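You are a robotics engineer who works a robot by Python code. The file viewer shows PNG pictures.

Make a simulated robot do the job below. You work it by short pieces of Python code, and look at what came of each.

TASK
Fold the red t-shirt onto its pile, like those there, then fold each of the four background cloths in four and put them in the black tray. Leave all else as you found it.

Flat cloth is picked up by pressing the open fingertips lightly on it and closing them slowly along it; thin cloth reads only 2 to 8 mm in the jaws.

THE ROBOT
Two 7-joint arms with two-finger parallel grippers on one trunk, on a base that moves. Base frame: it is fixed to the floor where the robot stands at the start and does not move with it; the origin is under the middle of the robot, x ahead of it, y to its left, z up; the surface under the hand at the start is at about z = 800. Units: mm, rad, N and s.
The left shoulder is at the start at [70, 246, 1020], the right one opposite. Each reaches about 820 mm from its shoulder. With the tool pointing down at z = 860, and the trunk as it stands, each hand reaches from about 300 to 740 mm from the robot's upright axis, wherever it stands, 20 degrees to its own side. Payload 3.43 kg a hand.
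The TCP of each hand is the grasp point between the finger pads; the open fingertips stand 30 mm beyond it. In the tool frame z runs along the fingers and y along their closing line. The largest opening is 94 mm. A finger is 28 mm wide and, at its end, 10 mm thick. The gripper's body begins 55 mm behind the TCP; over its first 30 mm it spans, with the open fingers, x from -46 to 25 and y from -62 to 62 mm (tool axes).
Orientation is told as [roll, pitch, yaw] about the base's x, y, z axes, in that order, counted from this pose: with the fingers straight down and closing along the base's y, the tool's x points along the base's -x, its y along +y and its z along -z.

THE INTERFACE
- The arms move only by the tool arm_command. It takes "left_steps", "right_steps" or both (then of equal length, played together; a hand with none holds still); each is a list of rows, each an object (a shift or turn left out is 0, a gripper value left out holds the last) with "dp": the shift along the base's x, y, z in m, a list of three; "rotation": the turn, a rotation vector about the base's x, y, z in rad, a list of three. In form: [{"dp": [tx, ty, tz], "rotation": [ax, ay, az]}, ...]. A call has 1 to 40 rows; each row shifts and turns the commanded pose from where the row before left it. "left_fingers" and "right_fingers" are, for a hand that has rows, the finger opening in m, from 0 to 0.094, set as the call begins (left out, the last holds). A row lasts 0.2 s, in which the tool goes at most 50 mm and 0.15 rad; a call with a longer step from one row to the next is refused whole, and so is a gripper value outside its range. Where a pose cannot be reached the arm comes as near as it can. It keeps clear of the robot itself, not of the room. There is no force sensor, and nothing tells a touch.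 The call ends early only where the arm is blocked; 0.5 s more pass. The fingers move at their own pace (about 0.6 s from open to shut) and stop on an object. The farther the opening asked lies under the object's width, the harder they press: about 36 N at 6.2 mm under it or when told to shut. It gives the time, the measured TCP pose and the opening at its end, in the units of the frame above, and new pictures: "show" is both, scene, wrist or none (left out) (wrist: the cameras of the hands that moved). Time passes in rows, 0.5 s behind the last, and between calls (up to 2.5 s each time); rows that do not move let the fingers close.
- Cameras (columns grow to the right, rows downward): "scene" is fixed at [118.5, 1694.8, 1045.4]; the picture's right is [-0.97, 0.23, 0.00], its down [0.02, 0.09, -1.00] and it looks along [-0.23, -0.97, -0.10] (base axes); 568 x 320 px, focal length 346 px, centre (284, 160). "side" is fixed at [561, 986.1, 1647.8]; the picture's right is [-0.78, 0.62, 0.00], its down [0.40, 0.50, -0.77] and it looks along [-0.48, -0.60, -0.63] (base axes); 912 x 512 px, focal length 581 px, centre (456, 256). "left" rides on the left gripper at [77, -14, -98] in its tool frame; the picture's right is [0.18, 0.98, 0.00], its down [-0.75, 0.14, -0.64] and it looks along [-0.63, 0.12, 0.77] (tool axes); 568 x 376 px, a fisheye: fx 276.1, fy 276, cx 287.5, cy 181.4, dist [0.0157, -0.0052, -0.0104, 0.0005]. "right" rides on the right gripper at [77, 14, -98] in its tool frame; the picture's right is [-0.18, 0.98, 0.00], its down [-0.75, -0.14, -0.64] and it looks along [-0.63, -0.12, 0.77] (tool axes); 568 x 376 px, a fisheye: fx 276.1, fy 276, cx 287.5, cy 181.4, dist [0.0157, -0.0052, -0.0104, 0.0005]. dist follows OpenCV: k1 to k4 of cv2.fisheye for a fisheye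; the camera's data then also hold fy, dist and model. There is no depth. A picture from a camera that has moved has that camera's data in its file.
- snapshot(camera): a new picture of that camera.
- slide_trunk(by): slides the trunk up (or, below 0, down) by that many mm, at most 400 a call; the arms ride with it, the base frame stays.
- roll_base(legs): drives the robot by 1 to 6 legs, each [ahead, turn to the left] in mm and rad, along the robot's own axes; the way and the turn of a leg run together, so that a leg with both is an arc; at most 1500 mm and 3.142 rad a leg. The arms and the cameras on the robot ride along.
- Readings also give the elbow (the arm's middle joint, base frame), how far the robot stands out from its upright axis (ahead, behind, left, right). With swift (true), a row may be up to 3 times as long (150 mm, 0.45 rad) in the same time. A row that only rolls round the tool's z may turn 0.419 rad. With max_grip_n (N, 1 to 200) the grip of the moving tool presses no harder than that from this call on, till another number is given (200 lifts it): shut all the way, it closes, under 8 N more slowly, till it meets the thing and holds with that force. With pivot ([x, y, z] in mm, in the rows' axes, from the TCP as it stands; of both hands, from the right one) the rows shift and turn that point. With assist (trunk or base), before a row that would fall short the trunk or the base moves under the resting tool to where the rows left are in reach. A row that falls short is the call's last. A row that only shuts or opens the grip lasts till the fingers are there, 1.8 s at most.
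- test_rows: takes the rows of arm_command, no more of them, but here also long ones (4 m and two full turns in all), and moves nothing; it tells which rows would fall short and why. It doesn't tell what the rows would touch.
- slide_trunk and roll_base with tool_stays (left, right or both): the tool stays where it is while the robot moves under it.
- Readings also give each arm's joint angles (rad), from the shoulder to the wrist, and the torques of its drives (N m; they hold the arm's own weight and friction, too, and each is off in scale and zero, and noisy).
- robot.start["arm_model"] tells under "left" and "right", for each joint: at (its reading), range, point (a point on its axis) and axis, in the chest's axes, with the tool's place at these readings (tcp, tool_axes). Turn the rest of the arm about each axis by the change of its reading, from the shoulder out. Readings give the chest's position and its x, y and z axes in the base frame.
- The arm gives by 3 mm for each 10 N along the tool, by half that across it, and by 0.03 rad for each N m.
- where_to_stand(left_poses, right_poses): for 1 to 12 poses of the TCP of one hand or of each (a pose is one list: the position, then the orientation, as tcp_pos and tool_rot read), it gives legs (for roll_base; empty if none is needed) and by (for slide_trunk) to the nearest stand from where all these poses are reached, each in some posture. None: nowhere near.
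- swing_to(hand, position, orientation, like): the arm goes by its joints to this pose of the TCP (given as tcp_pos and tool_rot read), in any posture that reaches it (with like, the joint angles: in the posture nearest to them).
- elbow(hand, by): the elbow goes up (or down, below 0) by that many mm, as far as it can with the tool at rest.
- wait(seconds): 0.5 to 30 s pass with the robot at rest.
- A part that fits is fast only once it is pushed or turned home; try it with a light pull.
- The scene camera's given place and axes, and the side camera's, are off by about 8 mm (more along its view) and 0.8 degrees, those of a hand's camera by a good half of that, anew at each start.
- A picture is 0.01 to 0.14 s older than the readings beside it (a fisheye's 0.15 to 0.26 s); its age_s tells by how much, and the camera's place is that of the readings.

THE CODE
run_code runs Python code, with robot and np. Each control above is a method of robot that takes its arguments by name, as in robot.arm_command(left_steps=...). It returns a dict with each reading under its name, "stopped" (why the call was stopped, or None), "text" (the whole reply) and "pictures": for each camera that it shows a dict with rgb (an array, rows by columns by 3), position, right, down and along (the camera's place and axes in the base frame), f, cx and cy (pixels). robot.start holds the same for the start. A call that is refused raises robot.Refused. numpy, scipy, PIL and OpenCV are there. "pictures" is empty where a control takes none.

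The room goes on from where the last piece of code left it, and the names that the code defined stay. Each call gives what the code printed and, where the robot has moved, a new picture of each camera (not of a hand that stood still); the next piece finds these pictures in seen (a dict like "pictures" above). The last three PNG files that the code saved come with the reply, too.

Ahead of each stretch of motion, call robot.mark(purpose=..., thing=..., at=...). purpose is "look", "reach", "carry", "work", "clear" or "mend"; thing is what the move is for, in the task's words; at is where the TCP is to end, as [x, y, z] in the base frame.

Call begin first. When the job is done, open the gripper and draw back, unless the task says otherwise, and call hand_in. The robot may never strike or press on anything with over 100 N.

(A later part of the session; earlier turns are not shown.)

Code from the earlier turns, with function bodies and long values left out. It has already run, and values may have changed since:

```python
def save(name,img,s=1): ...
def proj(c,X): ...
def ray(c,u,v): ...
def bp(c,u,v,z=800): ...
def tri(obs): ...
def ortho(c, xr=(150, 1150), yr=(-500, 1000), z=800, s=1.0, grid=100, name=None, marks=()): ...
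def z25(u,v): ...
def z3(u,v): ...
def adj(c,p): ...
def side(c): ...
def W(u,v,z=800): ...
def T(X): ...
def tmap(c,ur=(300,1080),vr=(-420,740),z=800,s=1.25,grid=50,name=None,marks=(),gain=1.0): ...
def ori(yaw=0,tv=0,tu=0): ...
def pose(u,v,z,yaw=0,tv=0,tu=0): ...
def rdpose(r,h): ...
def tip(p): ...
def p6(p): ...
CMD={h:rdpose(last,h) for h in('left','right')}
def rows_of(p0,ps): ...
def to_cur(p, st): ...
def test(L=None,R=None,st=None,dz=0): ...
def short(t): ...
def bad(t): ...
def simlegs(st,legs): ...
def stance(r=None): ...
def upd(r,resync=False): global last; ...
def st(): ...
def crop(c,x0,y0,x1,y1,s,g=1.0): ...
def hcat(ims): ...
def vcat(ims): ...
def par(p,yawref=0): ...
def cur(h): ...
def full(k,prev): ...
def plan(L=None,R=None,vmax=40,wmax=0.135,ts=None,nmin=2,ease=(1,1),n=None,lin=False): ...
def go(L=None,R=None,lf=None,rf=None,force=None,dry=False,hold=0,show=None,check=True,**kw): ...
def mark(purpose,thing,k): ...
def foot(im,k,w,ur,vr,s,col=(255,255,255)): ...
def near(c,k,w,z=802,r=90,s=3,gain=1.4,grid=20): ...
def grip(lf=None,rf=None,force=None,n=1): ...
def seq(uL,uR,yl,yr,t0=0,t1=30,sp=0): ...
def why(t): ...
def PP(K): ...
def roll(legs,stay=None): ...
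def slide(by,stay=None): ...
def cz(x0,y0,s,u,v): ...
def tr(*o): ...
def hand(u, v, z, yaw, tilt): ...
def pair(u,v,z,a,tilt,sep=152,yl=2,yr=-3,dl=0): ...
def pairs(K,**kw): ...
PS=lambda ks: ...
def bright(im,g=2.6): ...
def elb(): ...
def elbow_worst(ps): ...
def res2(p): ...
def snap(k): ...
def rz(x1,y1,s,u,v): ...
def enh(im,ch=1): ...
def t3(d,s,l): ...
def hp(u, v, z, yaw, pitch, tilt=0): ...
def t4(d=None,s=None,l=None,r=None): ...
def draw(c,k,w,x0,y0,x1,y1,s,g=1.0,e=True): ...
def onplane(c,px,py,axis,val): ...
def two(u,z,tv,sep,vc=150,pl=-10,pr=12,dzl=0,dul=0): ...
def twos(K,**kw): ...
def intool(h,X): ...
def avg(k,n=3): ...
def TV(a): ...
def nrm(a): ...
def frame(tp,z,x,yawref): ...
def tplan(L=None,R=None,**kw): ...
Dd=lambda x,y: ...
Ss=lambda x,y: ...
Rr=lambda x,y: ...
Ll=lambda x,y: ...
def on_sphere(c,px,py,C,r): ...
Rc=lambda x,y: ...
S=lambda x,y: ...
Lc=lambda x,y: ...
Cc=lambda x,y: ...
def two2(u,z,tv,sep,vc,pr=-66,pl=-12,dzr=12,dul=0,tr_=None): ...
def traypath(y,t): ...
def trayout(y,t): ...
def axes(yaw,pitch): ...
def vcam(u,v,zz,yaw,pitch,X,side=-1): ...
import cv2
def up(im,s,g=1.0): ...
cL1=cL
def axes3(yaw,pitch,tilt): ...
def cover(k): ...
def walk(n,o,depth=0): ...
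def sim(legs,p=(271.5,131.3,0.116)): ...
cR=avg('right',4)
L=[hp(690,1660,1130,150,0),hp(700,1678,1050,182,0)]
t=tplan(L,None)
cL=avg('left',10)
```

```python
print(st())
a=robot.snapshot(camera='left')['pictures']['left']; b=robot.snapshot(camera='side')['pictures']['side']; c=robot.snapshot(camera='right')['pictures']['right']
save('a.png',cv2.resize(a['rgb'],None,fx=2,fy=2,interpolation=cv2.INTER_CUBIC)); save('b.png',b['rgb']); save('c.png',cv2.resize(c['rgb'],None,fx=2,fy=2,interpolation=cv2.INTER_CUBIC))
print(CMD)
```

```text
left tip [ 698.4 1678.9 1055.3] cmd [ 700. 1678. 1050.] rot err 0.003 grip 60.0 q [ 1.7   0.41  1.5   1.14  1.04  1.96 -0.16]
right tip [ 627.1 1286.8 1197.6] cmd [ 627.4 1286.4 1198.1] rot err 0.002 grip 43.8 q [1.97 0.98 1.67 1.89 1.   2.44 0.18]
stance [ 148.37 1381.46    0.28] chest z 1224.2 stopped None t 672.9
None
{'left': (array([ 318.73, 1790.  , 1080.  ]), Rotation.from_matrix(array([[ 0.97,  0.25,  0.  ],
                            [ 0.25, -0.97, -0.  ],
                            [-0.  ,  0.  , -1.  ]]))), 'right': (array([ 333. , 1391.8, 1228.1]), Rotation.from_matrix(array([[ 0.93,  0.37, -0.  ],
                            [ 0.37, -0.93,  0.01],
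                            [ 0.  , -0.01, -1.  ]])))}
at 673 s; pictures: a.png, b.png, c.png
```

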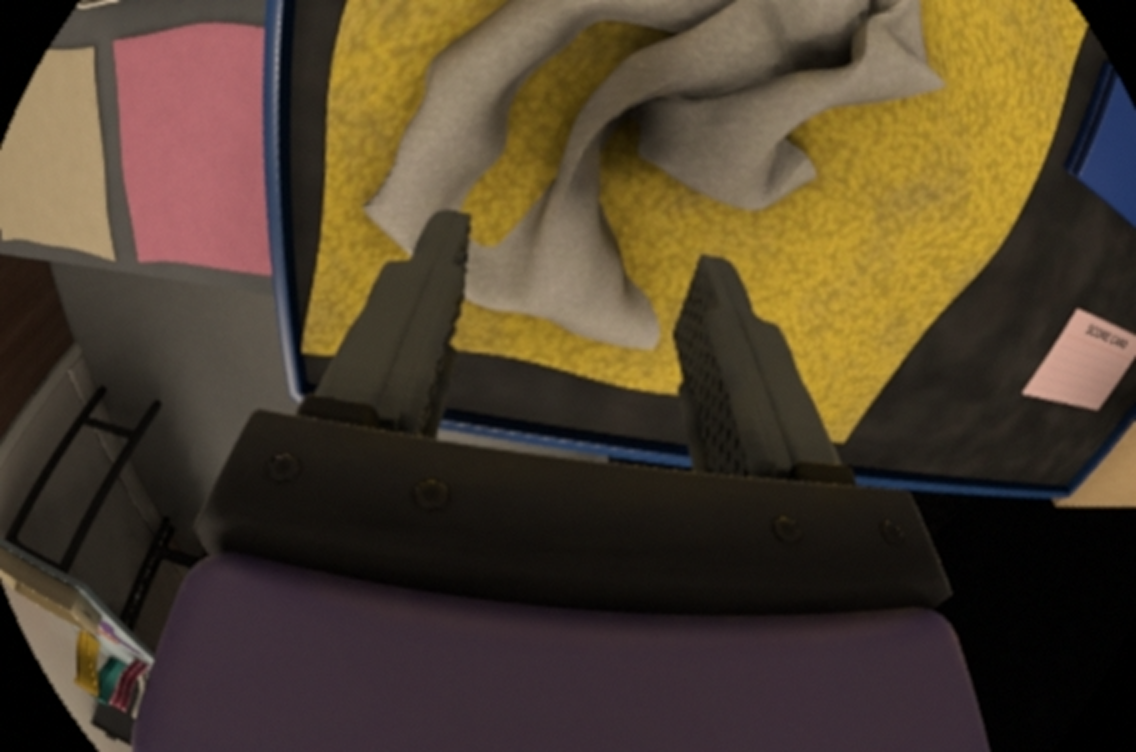

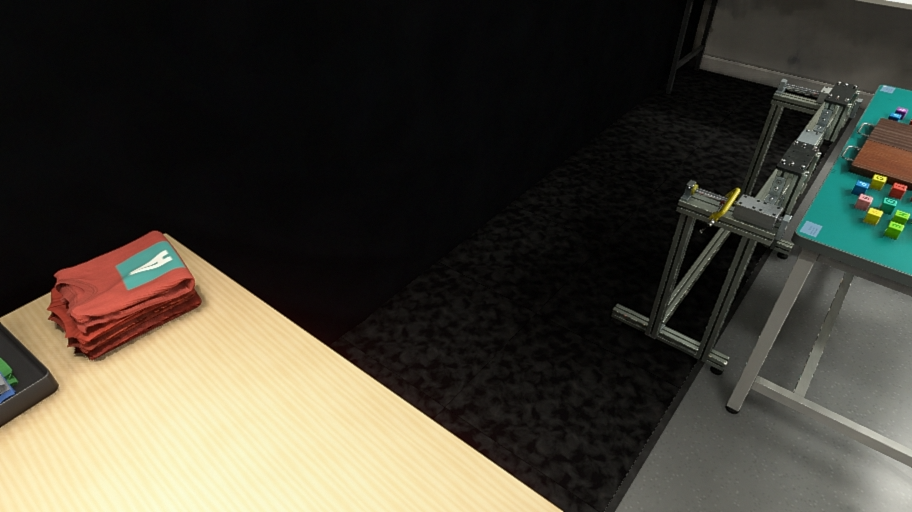

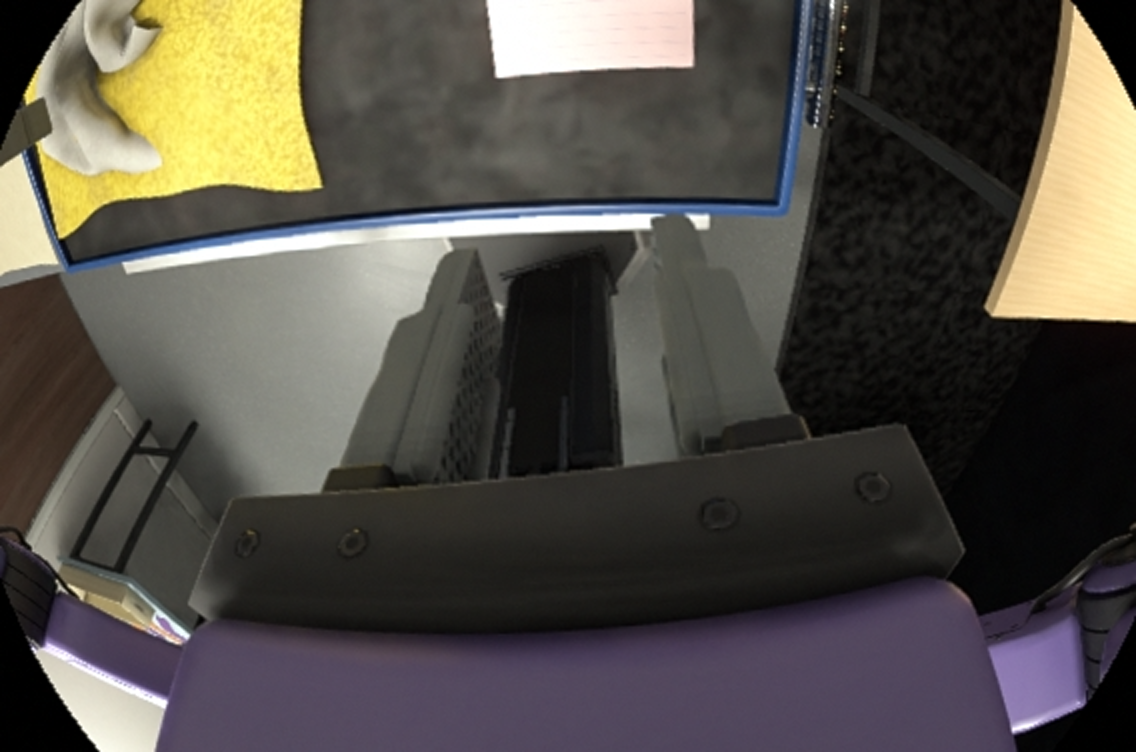

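```python
P=robot.start['pictures']
print(P.keys())
save('a.png',cv2.resize(P['side']['rgb'],None,fx=1.6,fy=1.6,interpolation=cv2.INTER_CUBIC))
save('b.png',cv2.resize(P['scene']['rgb'],None,fx=2.4,fy=2.4,interpolation=cv2.INTER_CUBIC))
save('c.png',hcat([cv2.resize(P[k]['rgb'],None,fx=1.5,fy=1.5,interpolation=cv2.INTER_CUBIC) for k in ('left','right')]) if True else None)
```

```text
dict_keys(['scene', 'right', 'left', 'side'])
at 673 s; pictures: a.png, b.png, c.png
```

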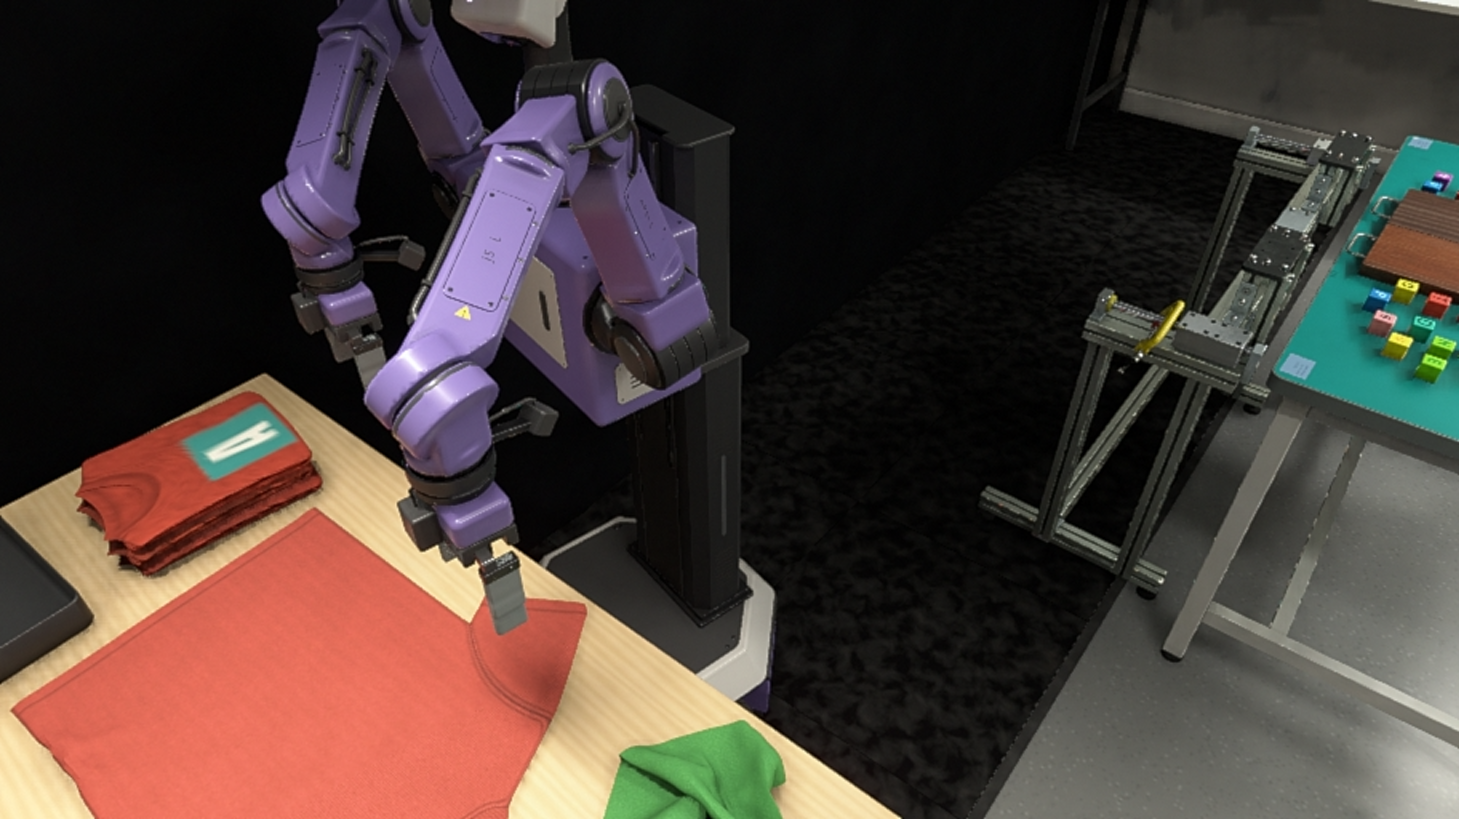

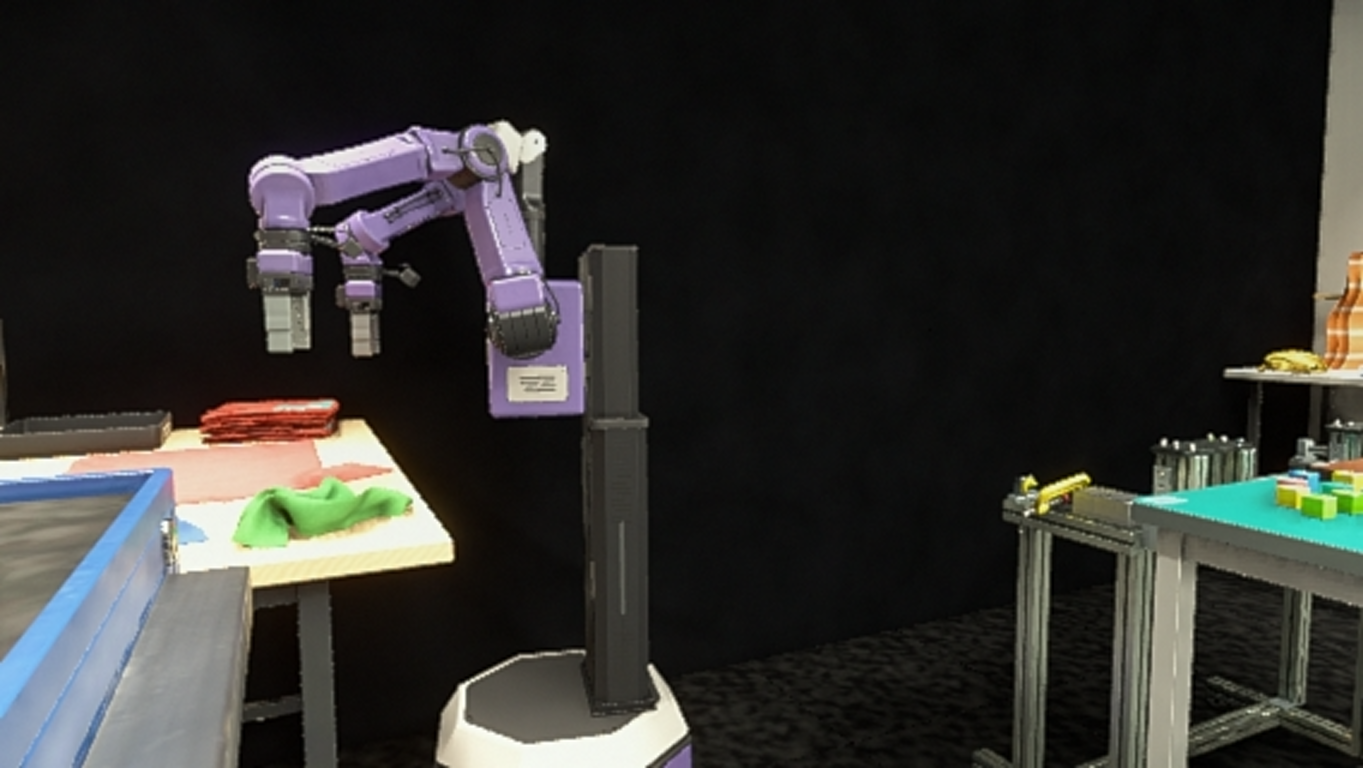

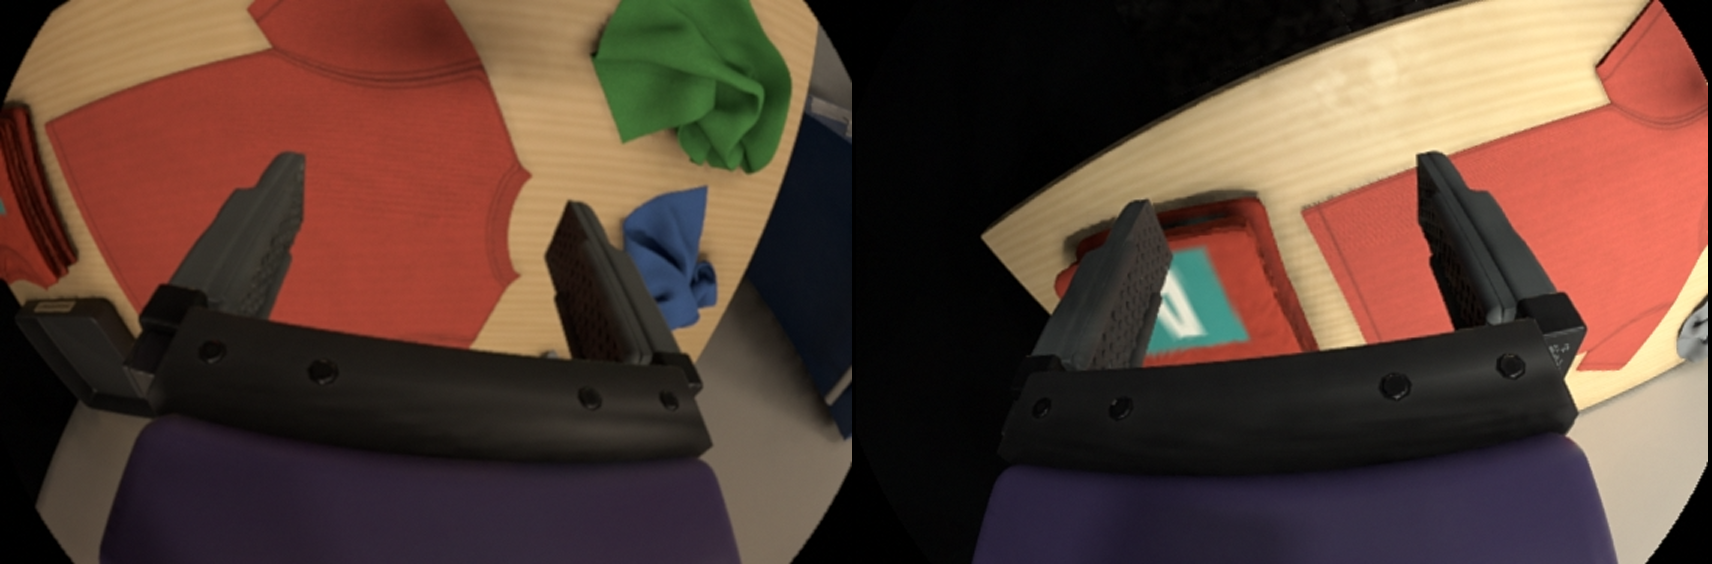

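```python
mark('reach','white background cloth',hp(700,1678,974,182,0))
r=go([hp(700,1678,1000,182,0),hp(700,1678,974,182,0)],None,lf=56,vmax=22)
print(st())
a=avg('left',2); c=avg('right',2)
save('a.png',cv2.resize(a['rgb'],None,fx=2,fy=2,interpolation=cv2.INTER_CUBIC)); save('c.png',cv2.resize(c['rgb'],None,fx=2,fy=2,interpolation=cv2.INTER_CUBIC))
Wpre=a
```

```text
left tip [ 699.4 1678.1  977.2] cmd [ 700. 1678.  974.] rot err 0.005 grip 56.1 q [ 1.55  0.41  1.53  1.15  0.99  1.84 -0.09]
right tip [ 627.2 1286.8 1197.6] cmd [ 627.4 1286.4 1198.1] rot err 0.002 grip 43.8 q [1.97 0.98 1.67 1.89 1.   2.44 0.18]
stance [ 148.37 1381.46    0.28] chest z 1224.1 stopped None t 674.5
None
at 675 s; pictures: scene, left, side, a.png, c.png
```

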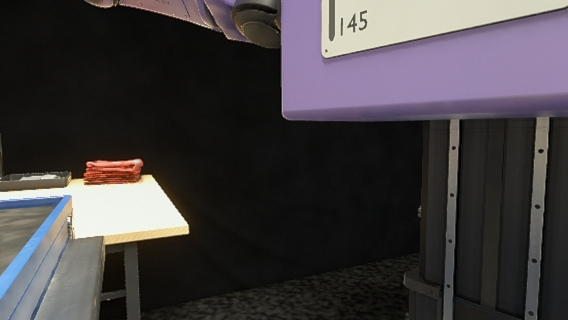

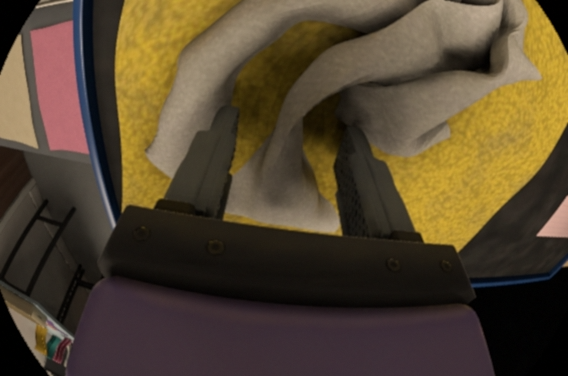

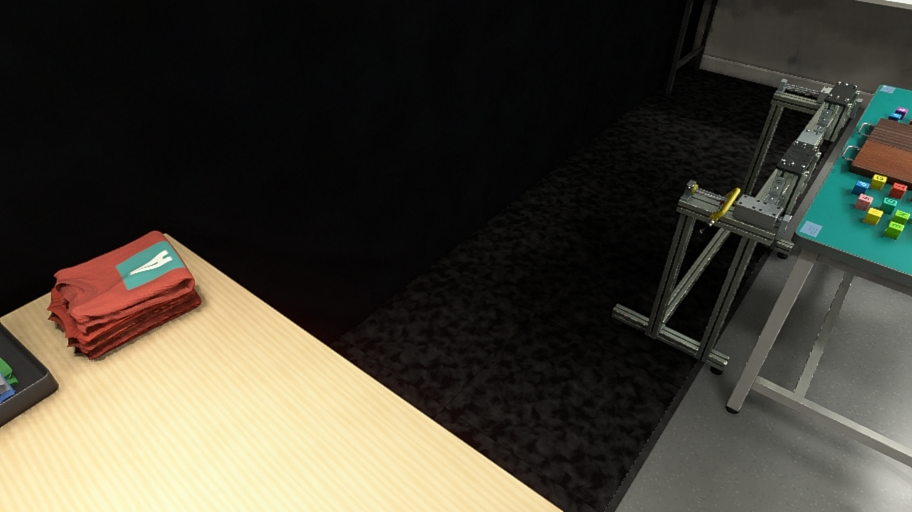

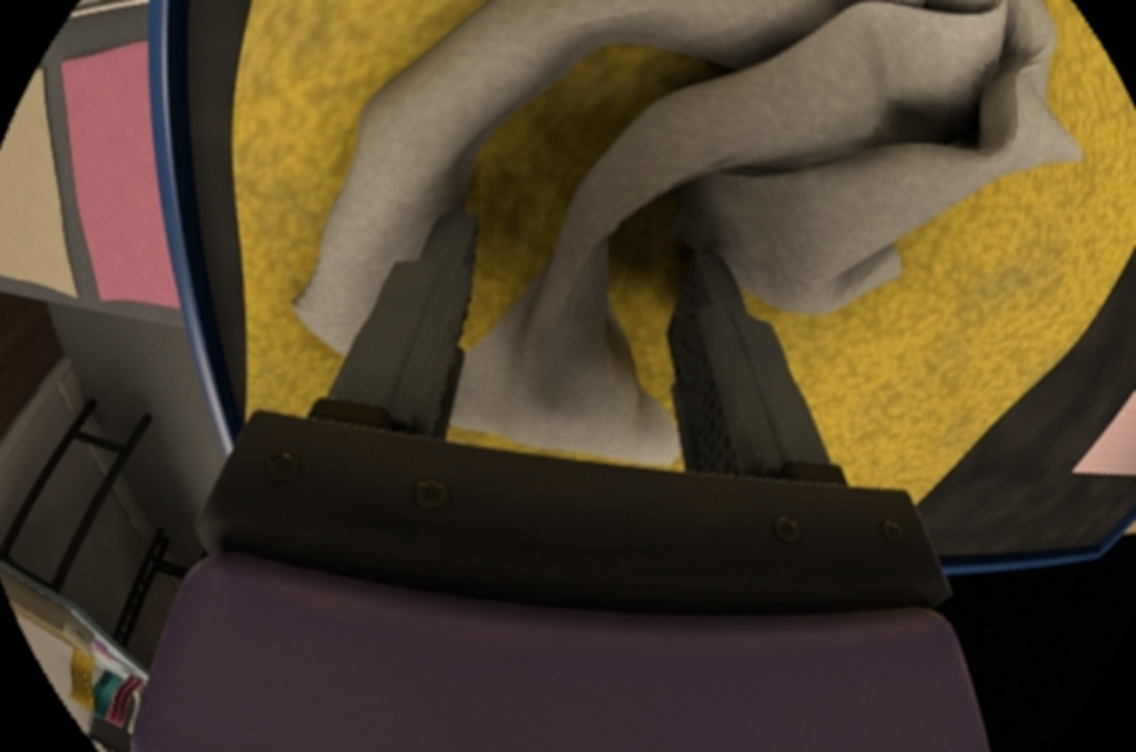

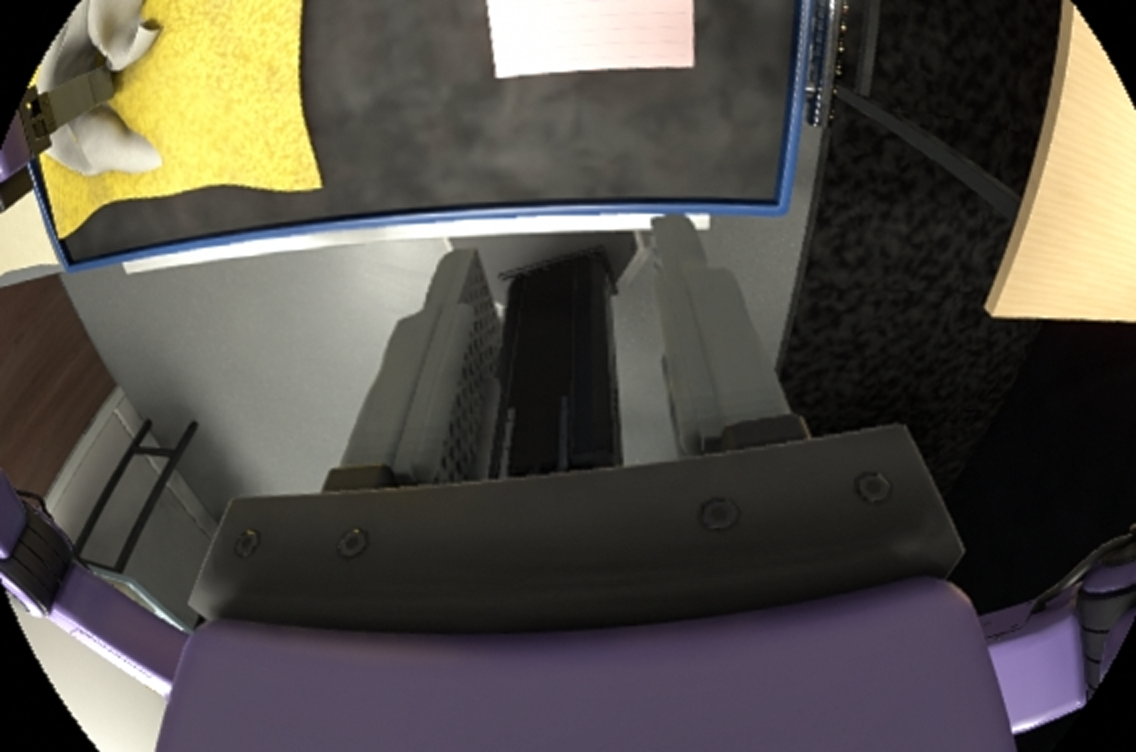

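```python
grip(0,None,7.5)
print(st())
a=avg('left',2); c=avg('right',2)
save('a.png',cv2.resize(a['rgb'],None,fx=2,fy=2,interpolation=cv2.INTER_CUBIC)); save('c.png',crop(c,0,0,160,130,6))
```

```text
left tip [ 700.8 1679.2  979.8] cmd [ 700. 1678.  974.] rot err 0.006 grip 6.4 q [ 1.55  0.41  1.53  1.14  1.    1.84 -0.09]
right tip [ 627.1 1286.9 1197.6] cmd [ 627.4 1286.4 1198.1] rot err 0.002 grip 43.8 q [1.97 0.98 1.67 1.89 1.   2.44 0.18]
stance [ 148.37 1381.46    0.28] chest z 1224.1 stopped None t 678.6
None
at 679 s; pictures: scene, left, side, a.png, c.png
```

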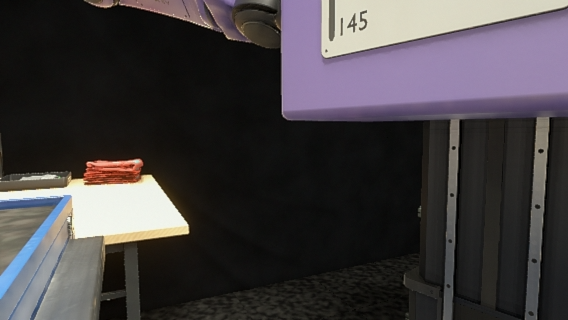

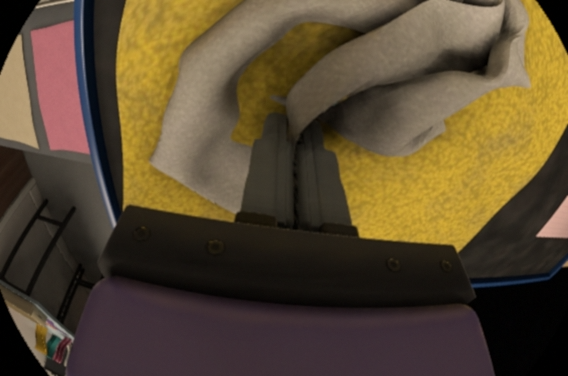

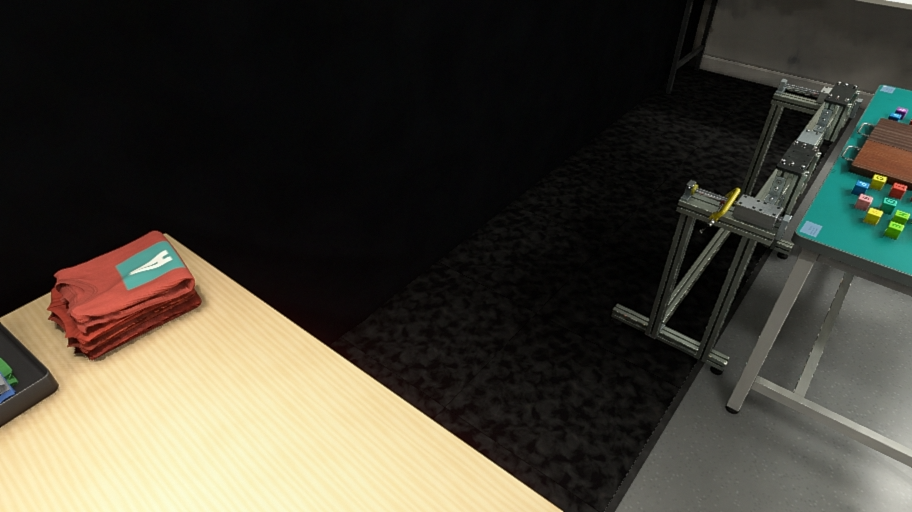

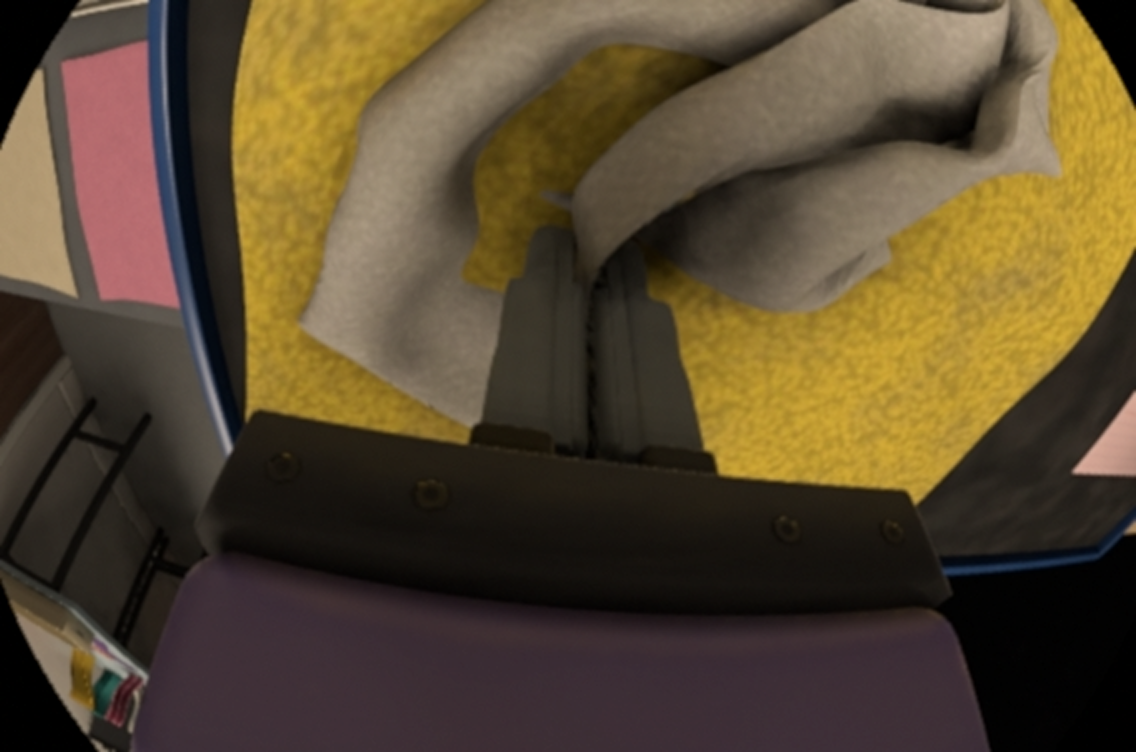

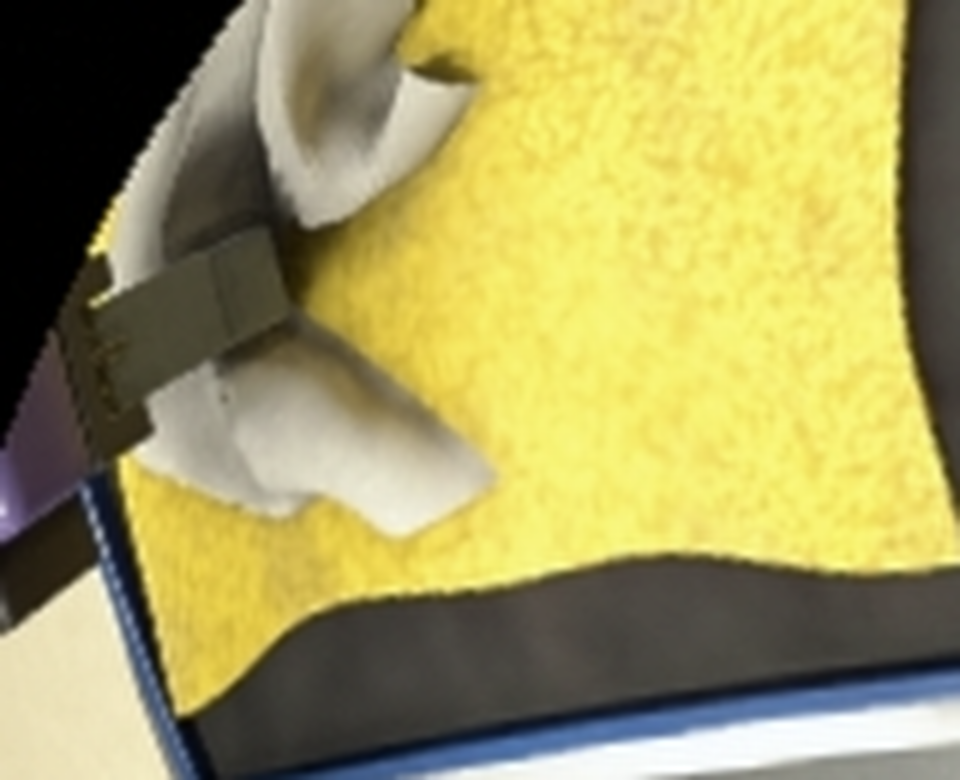

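```python
grip(0,None,40,n=2)
print(st())
mark('carry','white background cloth',hp(690,1670,1090,182,0))
r=go([hp(700,1678,1020,182,0),hp(690,1670,1090,182,0)],None,vmax=30)
print(st())
a=avg('left',2); c=avg('right',2)
save('a.png',cv2.resize(a['rgb'],None,fx=2,fy=2,interpolation=cv2.INTER_CUBIC)); save('c.png',crop(c,0,0,200,160,5))
```

```text
left tip [ 699.8 1678.2  978.2] cmd [ 700. 1678.  974.] rot err 0.005 grip 6.0 q [ 1.55  0.41  1.53  1.15  1.    1.84 -0.09]
right tip [ 627.1 1286.9 1197.6] cmd [ 627.4 1286.4 1198.1] rot err 0.002 grip 43.8 q [1.97 0.98 1.67 1.89 1.   2.44 0.18]
stance [ 148.37 1381.46    0.28] chest z 1224.1 stopped None t 679.2
None
left tip [ 690.2 1672.1 1095.4] cmd [ 690. 1670. 1090.] rot err 0.006 grip 6.0 q [ 1.78  0.42  1.51  1.17  1.05  2.05 -0.18]
right tip [ 626.9 1286.7 1197.7] cmd [ 627.4 1286.4 1198.1] rot err 0.002 grip 43.8 q [1.97 0.98 1.67 1.89 1.   2.44 0.17]
stance [ 148.37 1381.46    0.28] chest z 1224.0 stopped None t 680.8
None
at 681 s; pictures: scene, left, side, a.png, c.png
```

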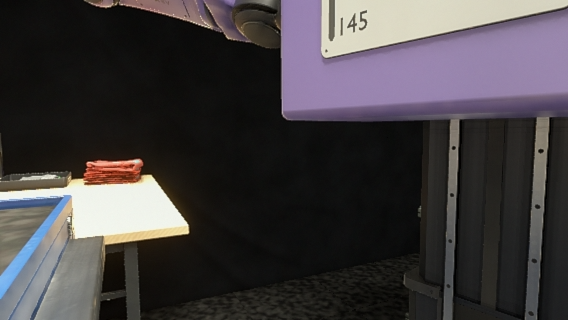

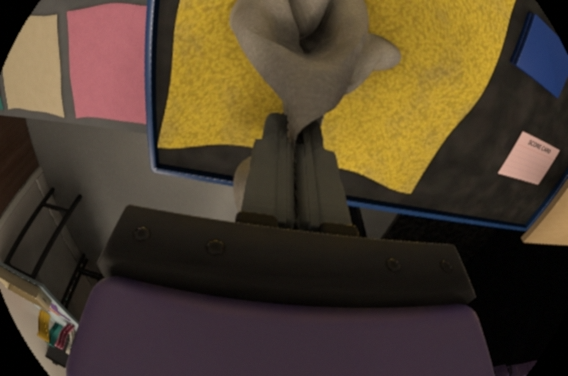

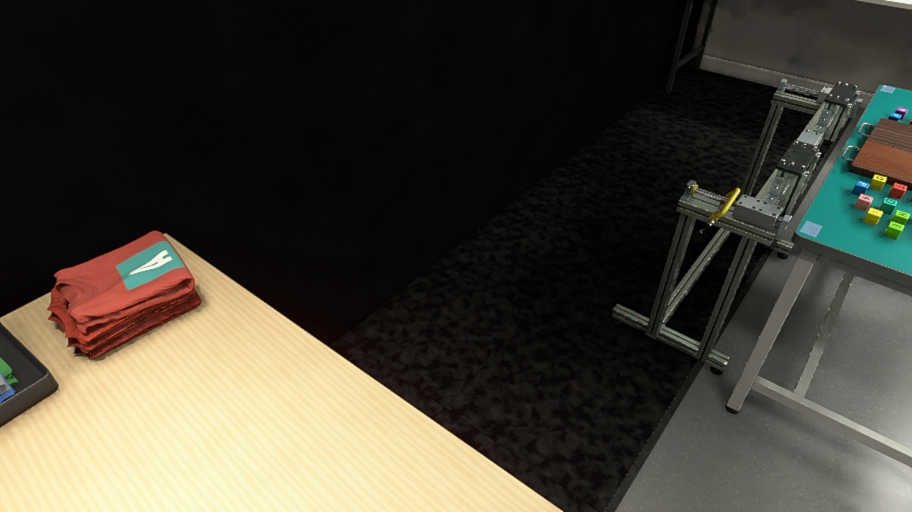

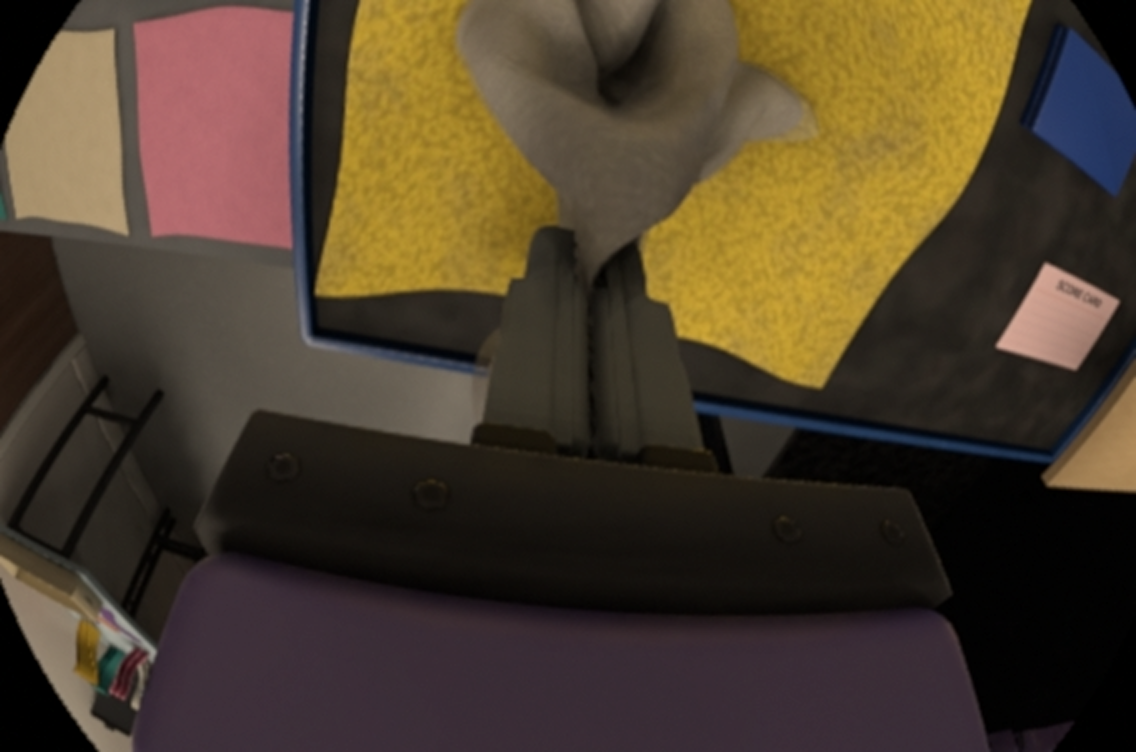

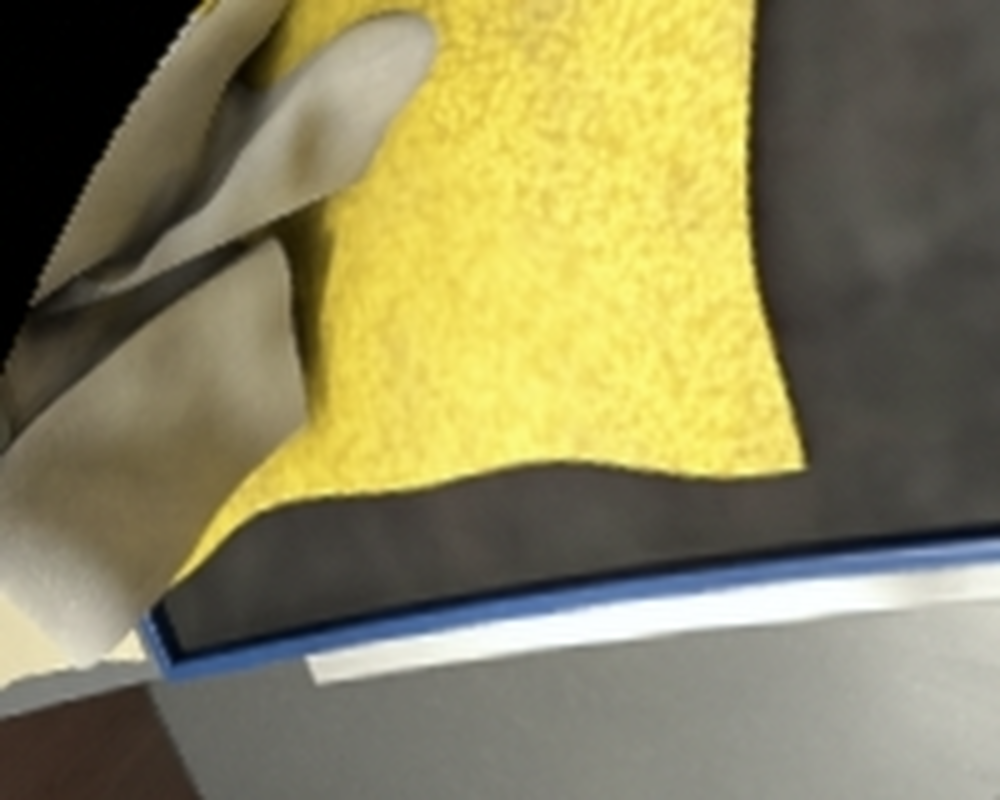

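```python
import inspect
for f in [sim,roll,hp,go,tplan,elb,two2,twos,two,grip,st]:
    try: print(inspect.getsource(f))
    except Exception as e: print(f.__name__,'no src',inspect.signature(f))
print(sim([[-240,1.29],[-1010,0],[-260,-0.84],[380,-0.62]],(148.37,1381.46,0.28)))
print(tplan([hp(660,1665,1220,160,0),hp(524,1645,1385,99.4,0)],None))
print([ (j['range']) for j in robot.start['arm_model']['right']['joints']] if 'joints' in robot.start['arm_model']['right'] else robot.start['arm_model']['right'])
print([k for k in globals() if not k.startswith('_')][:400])
```

```text
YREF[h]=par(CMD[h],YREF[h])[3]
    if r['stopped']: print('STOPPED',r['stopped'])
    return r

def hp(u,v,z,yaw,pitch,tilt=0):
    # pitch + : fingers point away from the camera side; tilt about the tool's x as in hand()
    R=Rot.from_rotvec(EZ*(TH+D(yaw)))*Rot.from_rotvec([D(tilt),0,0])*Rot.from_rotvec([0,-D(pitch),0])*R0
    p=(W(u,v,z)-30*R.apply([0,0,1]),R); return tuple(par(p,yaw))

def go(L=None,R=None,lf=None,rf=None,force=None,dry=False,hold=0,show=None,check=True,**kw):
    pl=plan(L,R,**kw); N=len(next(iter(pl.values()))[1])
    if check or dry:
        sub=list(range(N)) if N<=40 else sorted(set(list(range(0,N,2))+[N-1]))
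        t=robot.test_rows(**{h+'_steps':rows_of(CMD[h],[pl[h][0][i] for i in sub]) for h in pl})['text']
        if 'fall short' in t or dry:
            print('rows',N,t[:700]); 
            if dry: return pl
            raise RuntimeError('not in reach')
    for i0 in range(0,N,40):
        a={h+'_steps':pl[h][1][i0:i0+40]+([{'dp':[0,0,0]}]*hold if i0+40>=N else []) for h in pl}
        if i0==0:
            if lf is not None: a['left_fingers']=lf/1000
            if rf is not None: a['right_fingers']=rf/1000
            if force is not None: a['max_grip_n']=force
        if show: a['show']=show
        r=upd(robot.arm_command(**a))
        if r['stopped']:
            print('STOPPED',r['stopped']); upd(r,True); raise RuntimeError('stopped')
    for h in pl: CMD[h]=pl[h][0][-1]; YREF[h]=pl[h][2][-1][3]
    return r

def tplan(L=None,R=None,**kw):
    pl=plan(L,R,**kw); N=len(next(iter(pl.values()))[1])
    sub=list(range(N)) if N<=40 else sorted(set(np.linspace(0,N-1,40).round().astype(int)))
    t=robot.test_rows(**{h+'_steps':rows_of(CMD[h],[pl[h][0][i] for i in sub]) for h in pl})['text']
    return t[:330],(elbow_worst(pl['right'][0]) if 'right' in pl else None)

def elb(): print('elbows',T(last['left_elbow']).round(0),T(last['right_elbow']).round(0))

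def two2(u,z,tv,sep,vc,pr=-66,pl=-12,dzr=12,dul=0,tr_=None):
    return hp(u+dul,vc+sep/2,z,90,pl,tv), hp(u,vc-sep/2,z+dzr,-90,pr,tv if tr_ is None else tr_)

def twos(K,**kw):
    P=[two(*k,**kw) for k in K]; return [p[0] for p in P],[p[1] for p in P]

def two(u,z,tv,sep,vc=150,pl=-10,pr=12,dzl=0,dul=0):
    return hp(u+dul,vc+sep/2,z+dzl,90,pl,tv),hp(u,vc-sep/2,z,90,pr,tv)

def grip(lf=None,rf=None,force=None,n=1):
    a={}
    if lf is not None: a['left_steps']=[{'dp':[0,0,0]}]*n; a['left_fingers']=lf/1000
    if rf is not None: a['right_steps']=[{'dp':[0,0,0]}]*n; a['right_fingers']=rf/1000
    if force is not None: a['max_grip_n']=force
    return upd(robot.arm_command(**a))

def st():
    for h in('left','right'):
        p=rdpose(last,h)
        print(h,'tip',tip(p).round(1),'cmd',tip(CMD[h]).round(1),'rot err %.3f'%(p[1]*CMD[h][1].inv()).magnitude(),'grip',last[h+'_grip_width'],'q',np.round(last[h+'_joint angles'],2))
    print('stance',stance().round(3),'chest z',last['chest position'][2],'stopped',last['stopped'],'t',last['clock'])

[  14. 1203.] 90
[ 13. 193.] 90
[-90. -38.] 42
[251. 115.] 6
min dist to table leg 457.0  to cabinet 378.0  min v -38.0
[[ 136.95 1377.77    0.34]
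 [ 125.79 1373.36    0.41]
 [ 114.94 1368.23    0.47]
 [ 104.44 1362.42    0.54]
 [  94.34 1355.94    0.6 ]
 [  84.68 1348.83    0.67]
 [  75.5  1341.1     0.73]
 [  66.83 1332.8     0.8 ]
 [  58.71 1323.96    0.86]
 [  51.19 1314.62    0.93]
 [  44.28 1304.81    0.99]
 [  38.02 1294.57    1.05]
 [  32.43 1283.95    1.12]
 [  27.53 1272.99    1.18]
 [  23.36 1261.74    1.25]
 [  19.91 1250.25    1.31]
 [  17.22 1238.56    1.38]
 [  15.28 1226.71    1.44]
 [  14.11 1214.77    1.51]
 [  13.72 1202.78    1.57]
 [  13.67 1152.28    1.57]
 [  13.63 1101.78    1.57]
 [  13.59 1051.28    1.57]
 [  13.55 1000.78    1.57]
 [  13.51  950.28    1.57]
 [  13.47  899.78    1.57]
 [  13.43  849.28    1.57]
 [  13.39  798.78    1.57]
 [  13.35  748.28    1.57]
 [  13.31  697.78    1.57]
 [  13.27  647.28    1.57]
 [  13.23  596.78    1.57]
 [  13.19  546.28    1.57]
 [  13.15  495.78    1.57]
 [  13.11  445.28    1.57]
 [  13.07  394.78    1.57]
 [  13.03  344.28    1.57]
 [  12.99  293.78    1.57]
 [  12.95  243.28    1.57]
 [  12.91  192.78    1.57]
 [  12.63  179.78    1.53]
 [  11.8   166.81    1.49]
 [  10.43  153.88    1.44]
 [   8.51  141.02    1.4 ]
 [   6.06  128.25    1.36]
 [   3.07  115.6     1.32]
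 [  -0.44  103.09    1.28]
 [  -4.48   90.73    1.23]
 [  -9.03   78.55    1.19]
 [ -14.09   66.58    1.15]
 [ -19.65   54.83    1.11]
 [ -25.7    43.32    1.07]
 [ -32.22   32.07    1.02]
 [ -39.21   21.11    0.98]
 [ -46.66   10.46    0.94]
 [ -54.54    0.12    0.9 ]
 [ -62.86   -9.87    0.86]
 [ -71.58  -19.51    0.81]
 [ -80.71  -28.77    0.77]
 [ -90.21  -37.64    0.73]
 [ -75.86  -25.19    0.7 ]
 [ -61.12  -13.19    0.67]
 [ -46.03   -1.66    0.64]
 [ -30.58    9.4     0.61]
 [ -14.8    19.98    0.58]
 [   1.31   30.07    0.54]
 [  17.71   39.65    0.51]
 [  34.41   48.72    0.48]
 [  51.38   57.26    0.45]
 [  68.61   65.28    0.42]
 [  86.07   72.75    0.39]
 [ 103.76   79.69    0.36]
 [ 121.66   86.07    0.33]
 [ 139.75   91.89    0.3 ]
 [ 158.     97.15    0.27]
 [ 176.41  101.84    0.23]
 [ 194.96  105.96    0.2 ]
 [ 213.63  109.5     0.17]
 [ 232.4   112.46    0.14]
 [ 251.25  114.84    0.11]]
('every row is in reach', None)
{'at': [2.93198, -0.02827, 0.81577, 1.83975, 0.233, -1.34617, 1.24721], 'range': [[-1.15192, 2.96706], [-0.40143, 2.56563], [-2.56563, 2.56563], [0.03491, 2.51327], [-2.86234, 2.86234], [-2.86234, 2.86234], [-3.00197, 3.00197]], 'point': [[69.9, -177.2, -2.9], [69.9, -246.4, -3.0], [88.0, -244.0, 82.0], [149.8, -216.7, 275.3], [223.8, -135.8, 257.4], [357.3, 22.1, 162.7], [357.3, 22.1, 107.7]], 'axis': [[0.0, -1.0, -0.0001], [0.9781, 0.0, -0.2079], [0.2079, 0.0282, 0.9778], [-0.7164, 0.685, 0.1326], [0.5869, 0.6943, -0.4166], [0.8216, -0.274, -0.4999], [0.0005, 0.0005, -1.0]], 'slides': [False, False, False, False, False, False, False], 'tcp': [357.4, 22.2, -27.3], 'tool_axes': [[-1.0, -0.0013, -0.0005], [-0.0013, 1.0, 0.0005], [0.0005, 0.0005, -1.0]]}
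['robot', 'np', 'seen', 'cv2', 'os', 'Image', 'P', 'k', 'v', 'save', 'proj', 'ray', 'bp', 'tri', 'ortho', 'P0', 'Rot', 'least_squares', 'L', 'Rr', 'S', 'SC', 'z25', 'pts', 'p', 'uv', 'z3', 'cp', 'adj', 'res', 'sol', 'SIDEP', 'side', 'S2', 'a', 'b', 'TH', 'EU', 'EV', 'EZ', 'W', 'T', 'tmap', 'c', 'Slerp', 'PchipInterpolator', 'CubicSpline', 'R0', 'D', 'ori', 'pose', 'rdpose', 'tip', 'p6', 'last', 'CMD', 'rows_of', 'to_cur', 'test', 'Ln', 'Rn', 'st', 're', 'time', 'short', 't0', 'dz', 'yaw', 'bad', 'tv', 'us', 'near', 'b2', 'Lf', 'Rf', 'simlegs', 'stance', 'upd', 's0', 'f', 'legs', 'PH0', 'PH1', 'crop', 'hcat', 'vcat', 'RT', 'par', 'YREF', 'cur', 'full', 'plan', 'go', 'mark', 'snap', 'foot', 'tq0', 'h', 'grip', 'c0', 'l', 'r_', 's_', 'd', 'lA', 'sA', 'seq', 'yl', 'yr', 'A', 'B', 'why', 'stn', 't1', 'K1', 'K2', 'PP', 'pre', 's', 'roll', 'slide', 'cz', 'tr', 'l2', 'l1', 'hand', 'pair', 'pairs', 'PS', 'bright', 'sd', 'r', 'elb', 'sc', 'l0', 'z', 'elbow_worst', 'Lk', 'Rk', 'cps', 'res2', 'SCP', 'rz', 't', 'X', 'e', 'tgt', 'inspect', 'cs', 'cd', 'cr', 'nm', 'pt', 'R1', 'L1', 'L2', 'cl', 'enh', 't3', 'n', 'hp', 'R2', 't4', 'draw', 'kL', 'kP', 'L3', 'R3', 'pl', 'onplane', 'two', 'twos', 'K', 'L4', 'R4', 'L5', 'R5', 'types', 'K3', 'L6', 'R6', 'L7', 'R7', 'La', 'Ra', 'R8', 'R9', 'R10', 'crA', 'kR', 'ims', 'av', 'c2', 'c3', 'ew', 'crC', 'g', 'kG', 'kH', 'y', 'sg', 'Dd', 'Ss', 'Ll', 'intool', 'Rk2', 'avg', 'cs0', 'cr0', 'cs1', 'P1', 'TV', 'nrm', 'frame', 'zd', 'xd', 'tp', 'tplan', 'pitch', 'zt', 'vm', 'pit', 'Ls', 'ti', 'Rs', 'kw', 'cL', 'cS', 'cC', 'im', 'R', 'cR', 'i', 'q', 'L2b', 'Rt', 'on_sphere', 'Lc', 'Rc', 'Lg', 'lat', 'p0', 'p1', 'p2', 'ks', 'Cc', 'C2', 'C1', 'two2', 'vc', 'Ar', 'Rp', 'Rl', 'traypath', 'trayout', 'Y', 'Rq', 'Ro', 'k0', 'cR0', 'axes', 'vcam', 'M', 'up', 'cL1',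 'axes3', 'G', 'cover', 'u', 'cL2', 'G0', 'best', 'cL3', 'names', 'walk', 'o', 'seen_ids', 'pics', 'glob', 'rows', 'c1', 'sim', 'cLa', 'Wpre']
at 684 s; pictures: scene, side
```

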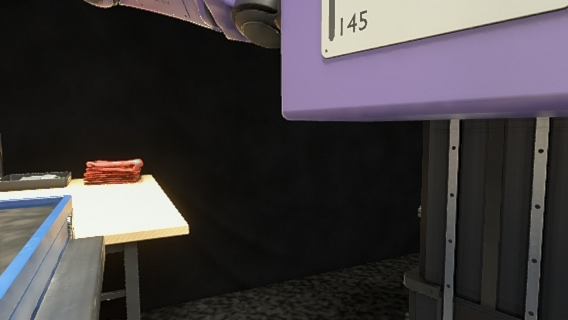

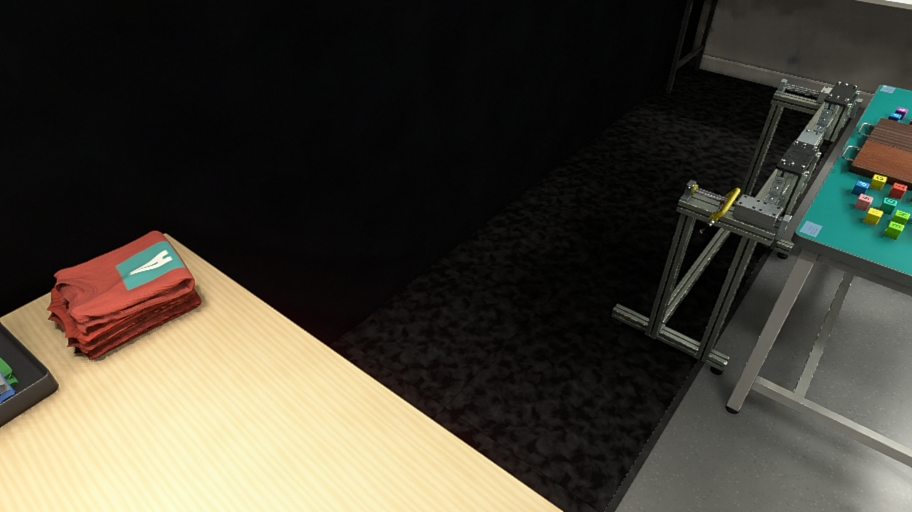

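```python
mark('carry','white background cloth',hp(524,1645,1385,99.4,0))
r=go([hp(675,1668,1230,158,0),hp(610,1658,1340,125,0),hp(524,1645,1385,99.4,0)],None,vmax=36)
print(st()); elb()
a=avg('left',2); c=avg('right',2)
save('a.png',hcat([a['rgb'],c['rgb']]))
```

```text
left tip [ 525.  1646.9 1389.1] cmd [ 524. 1645. 1385.] rot err 0.006 grip 6.0 q [ 2.61  0.46  1.2   1.26  1.3   2.65 -1.98]
right tip [ 627.1 1286.6 1197.6] cmd [ 627.4 1286.4 1198.1] rot err 0.002 grip 43.8 q [1.97 0.98 1.67 1.89 1.   2.44 0.18]
stance [ 148.37 1381.46    0.28] chest z 1224.1 stopped None t 687.4
None
elbows [ 259. 1777. 1452.] [ 507.  993. 1300.]
at 688 s; pictures: scene, left, side, a.png
```

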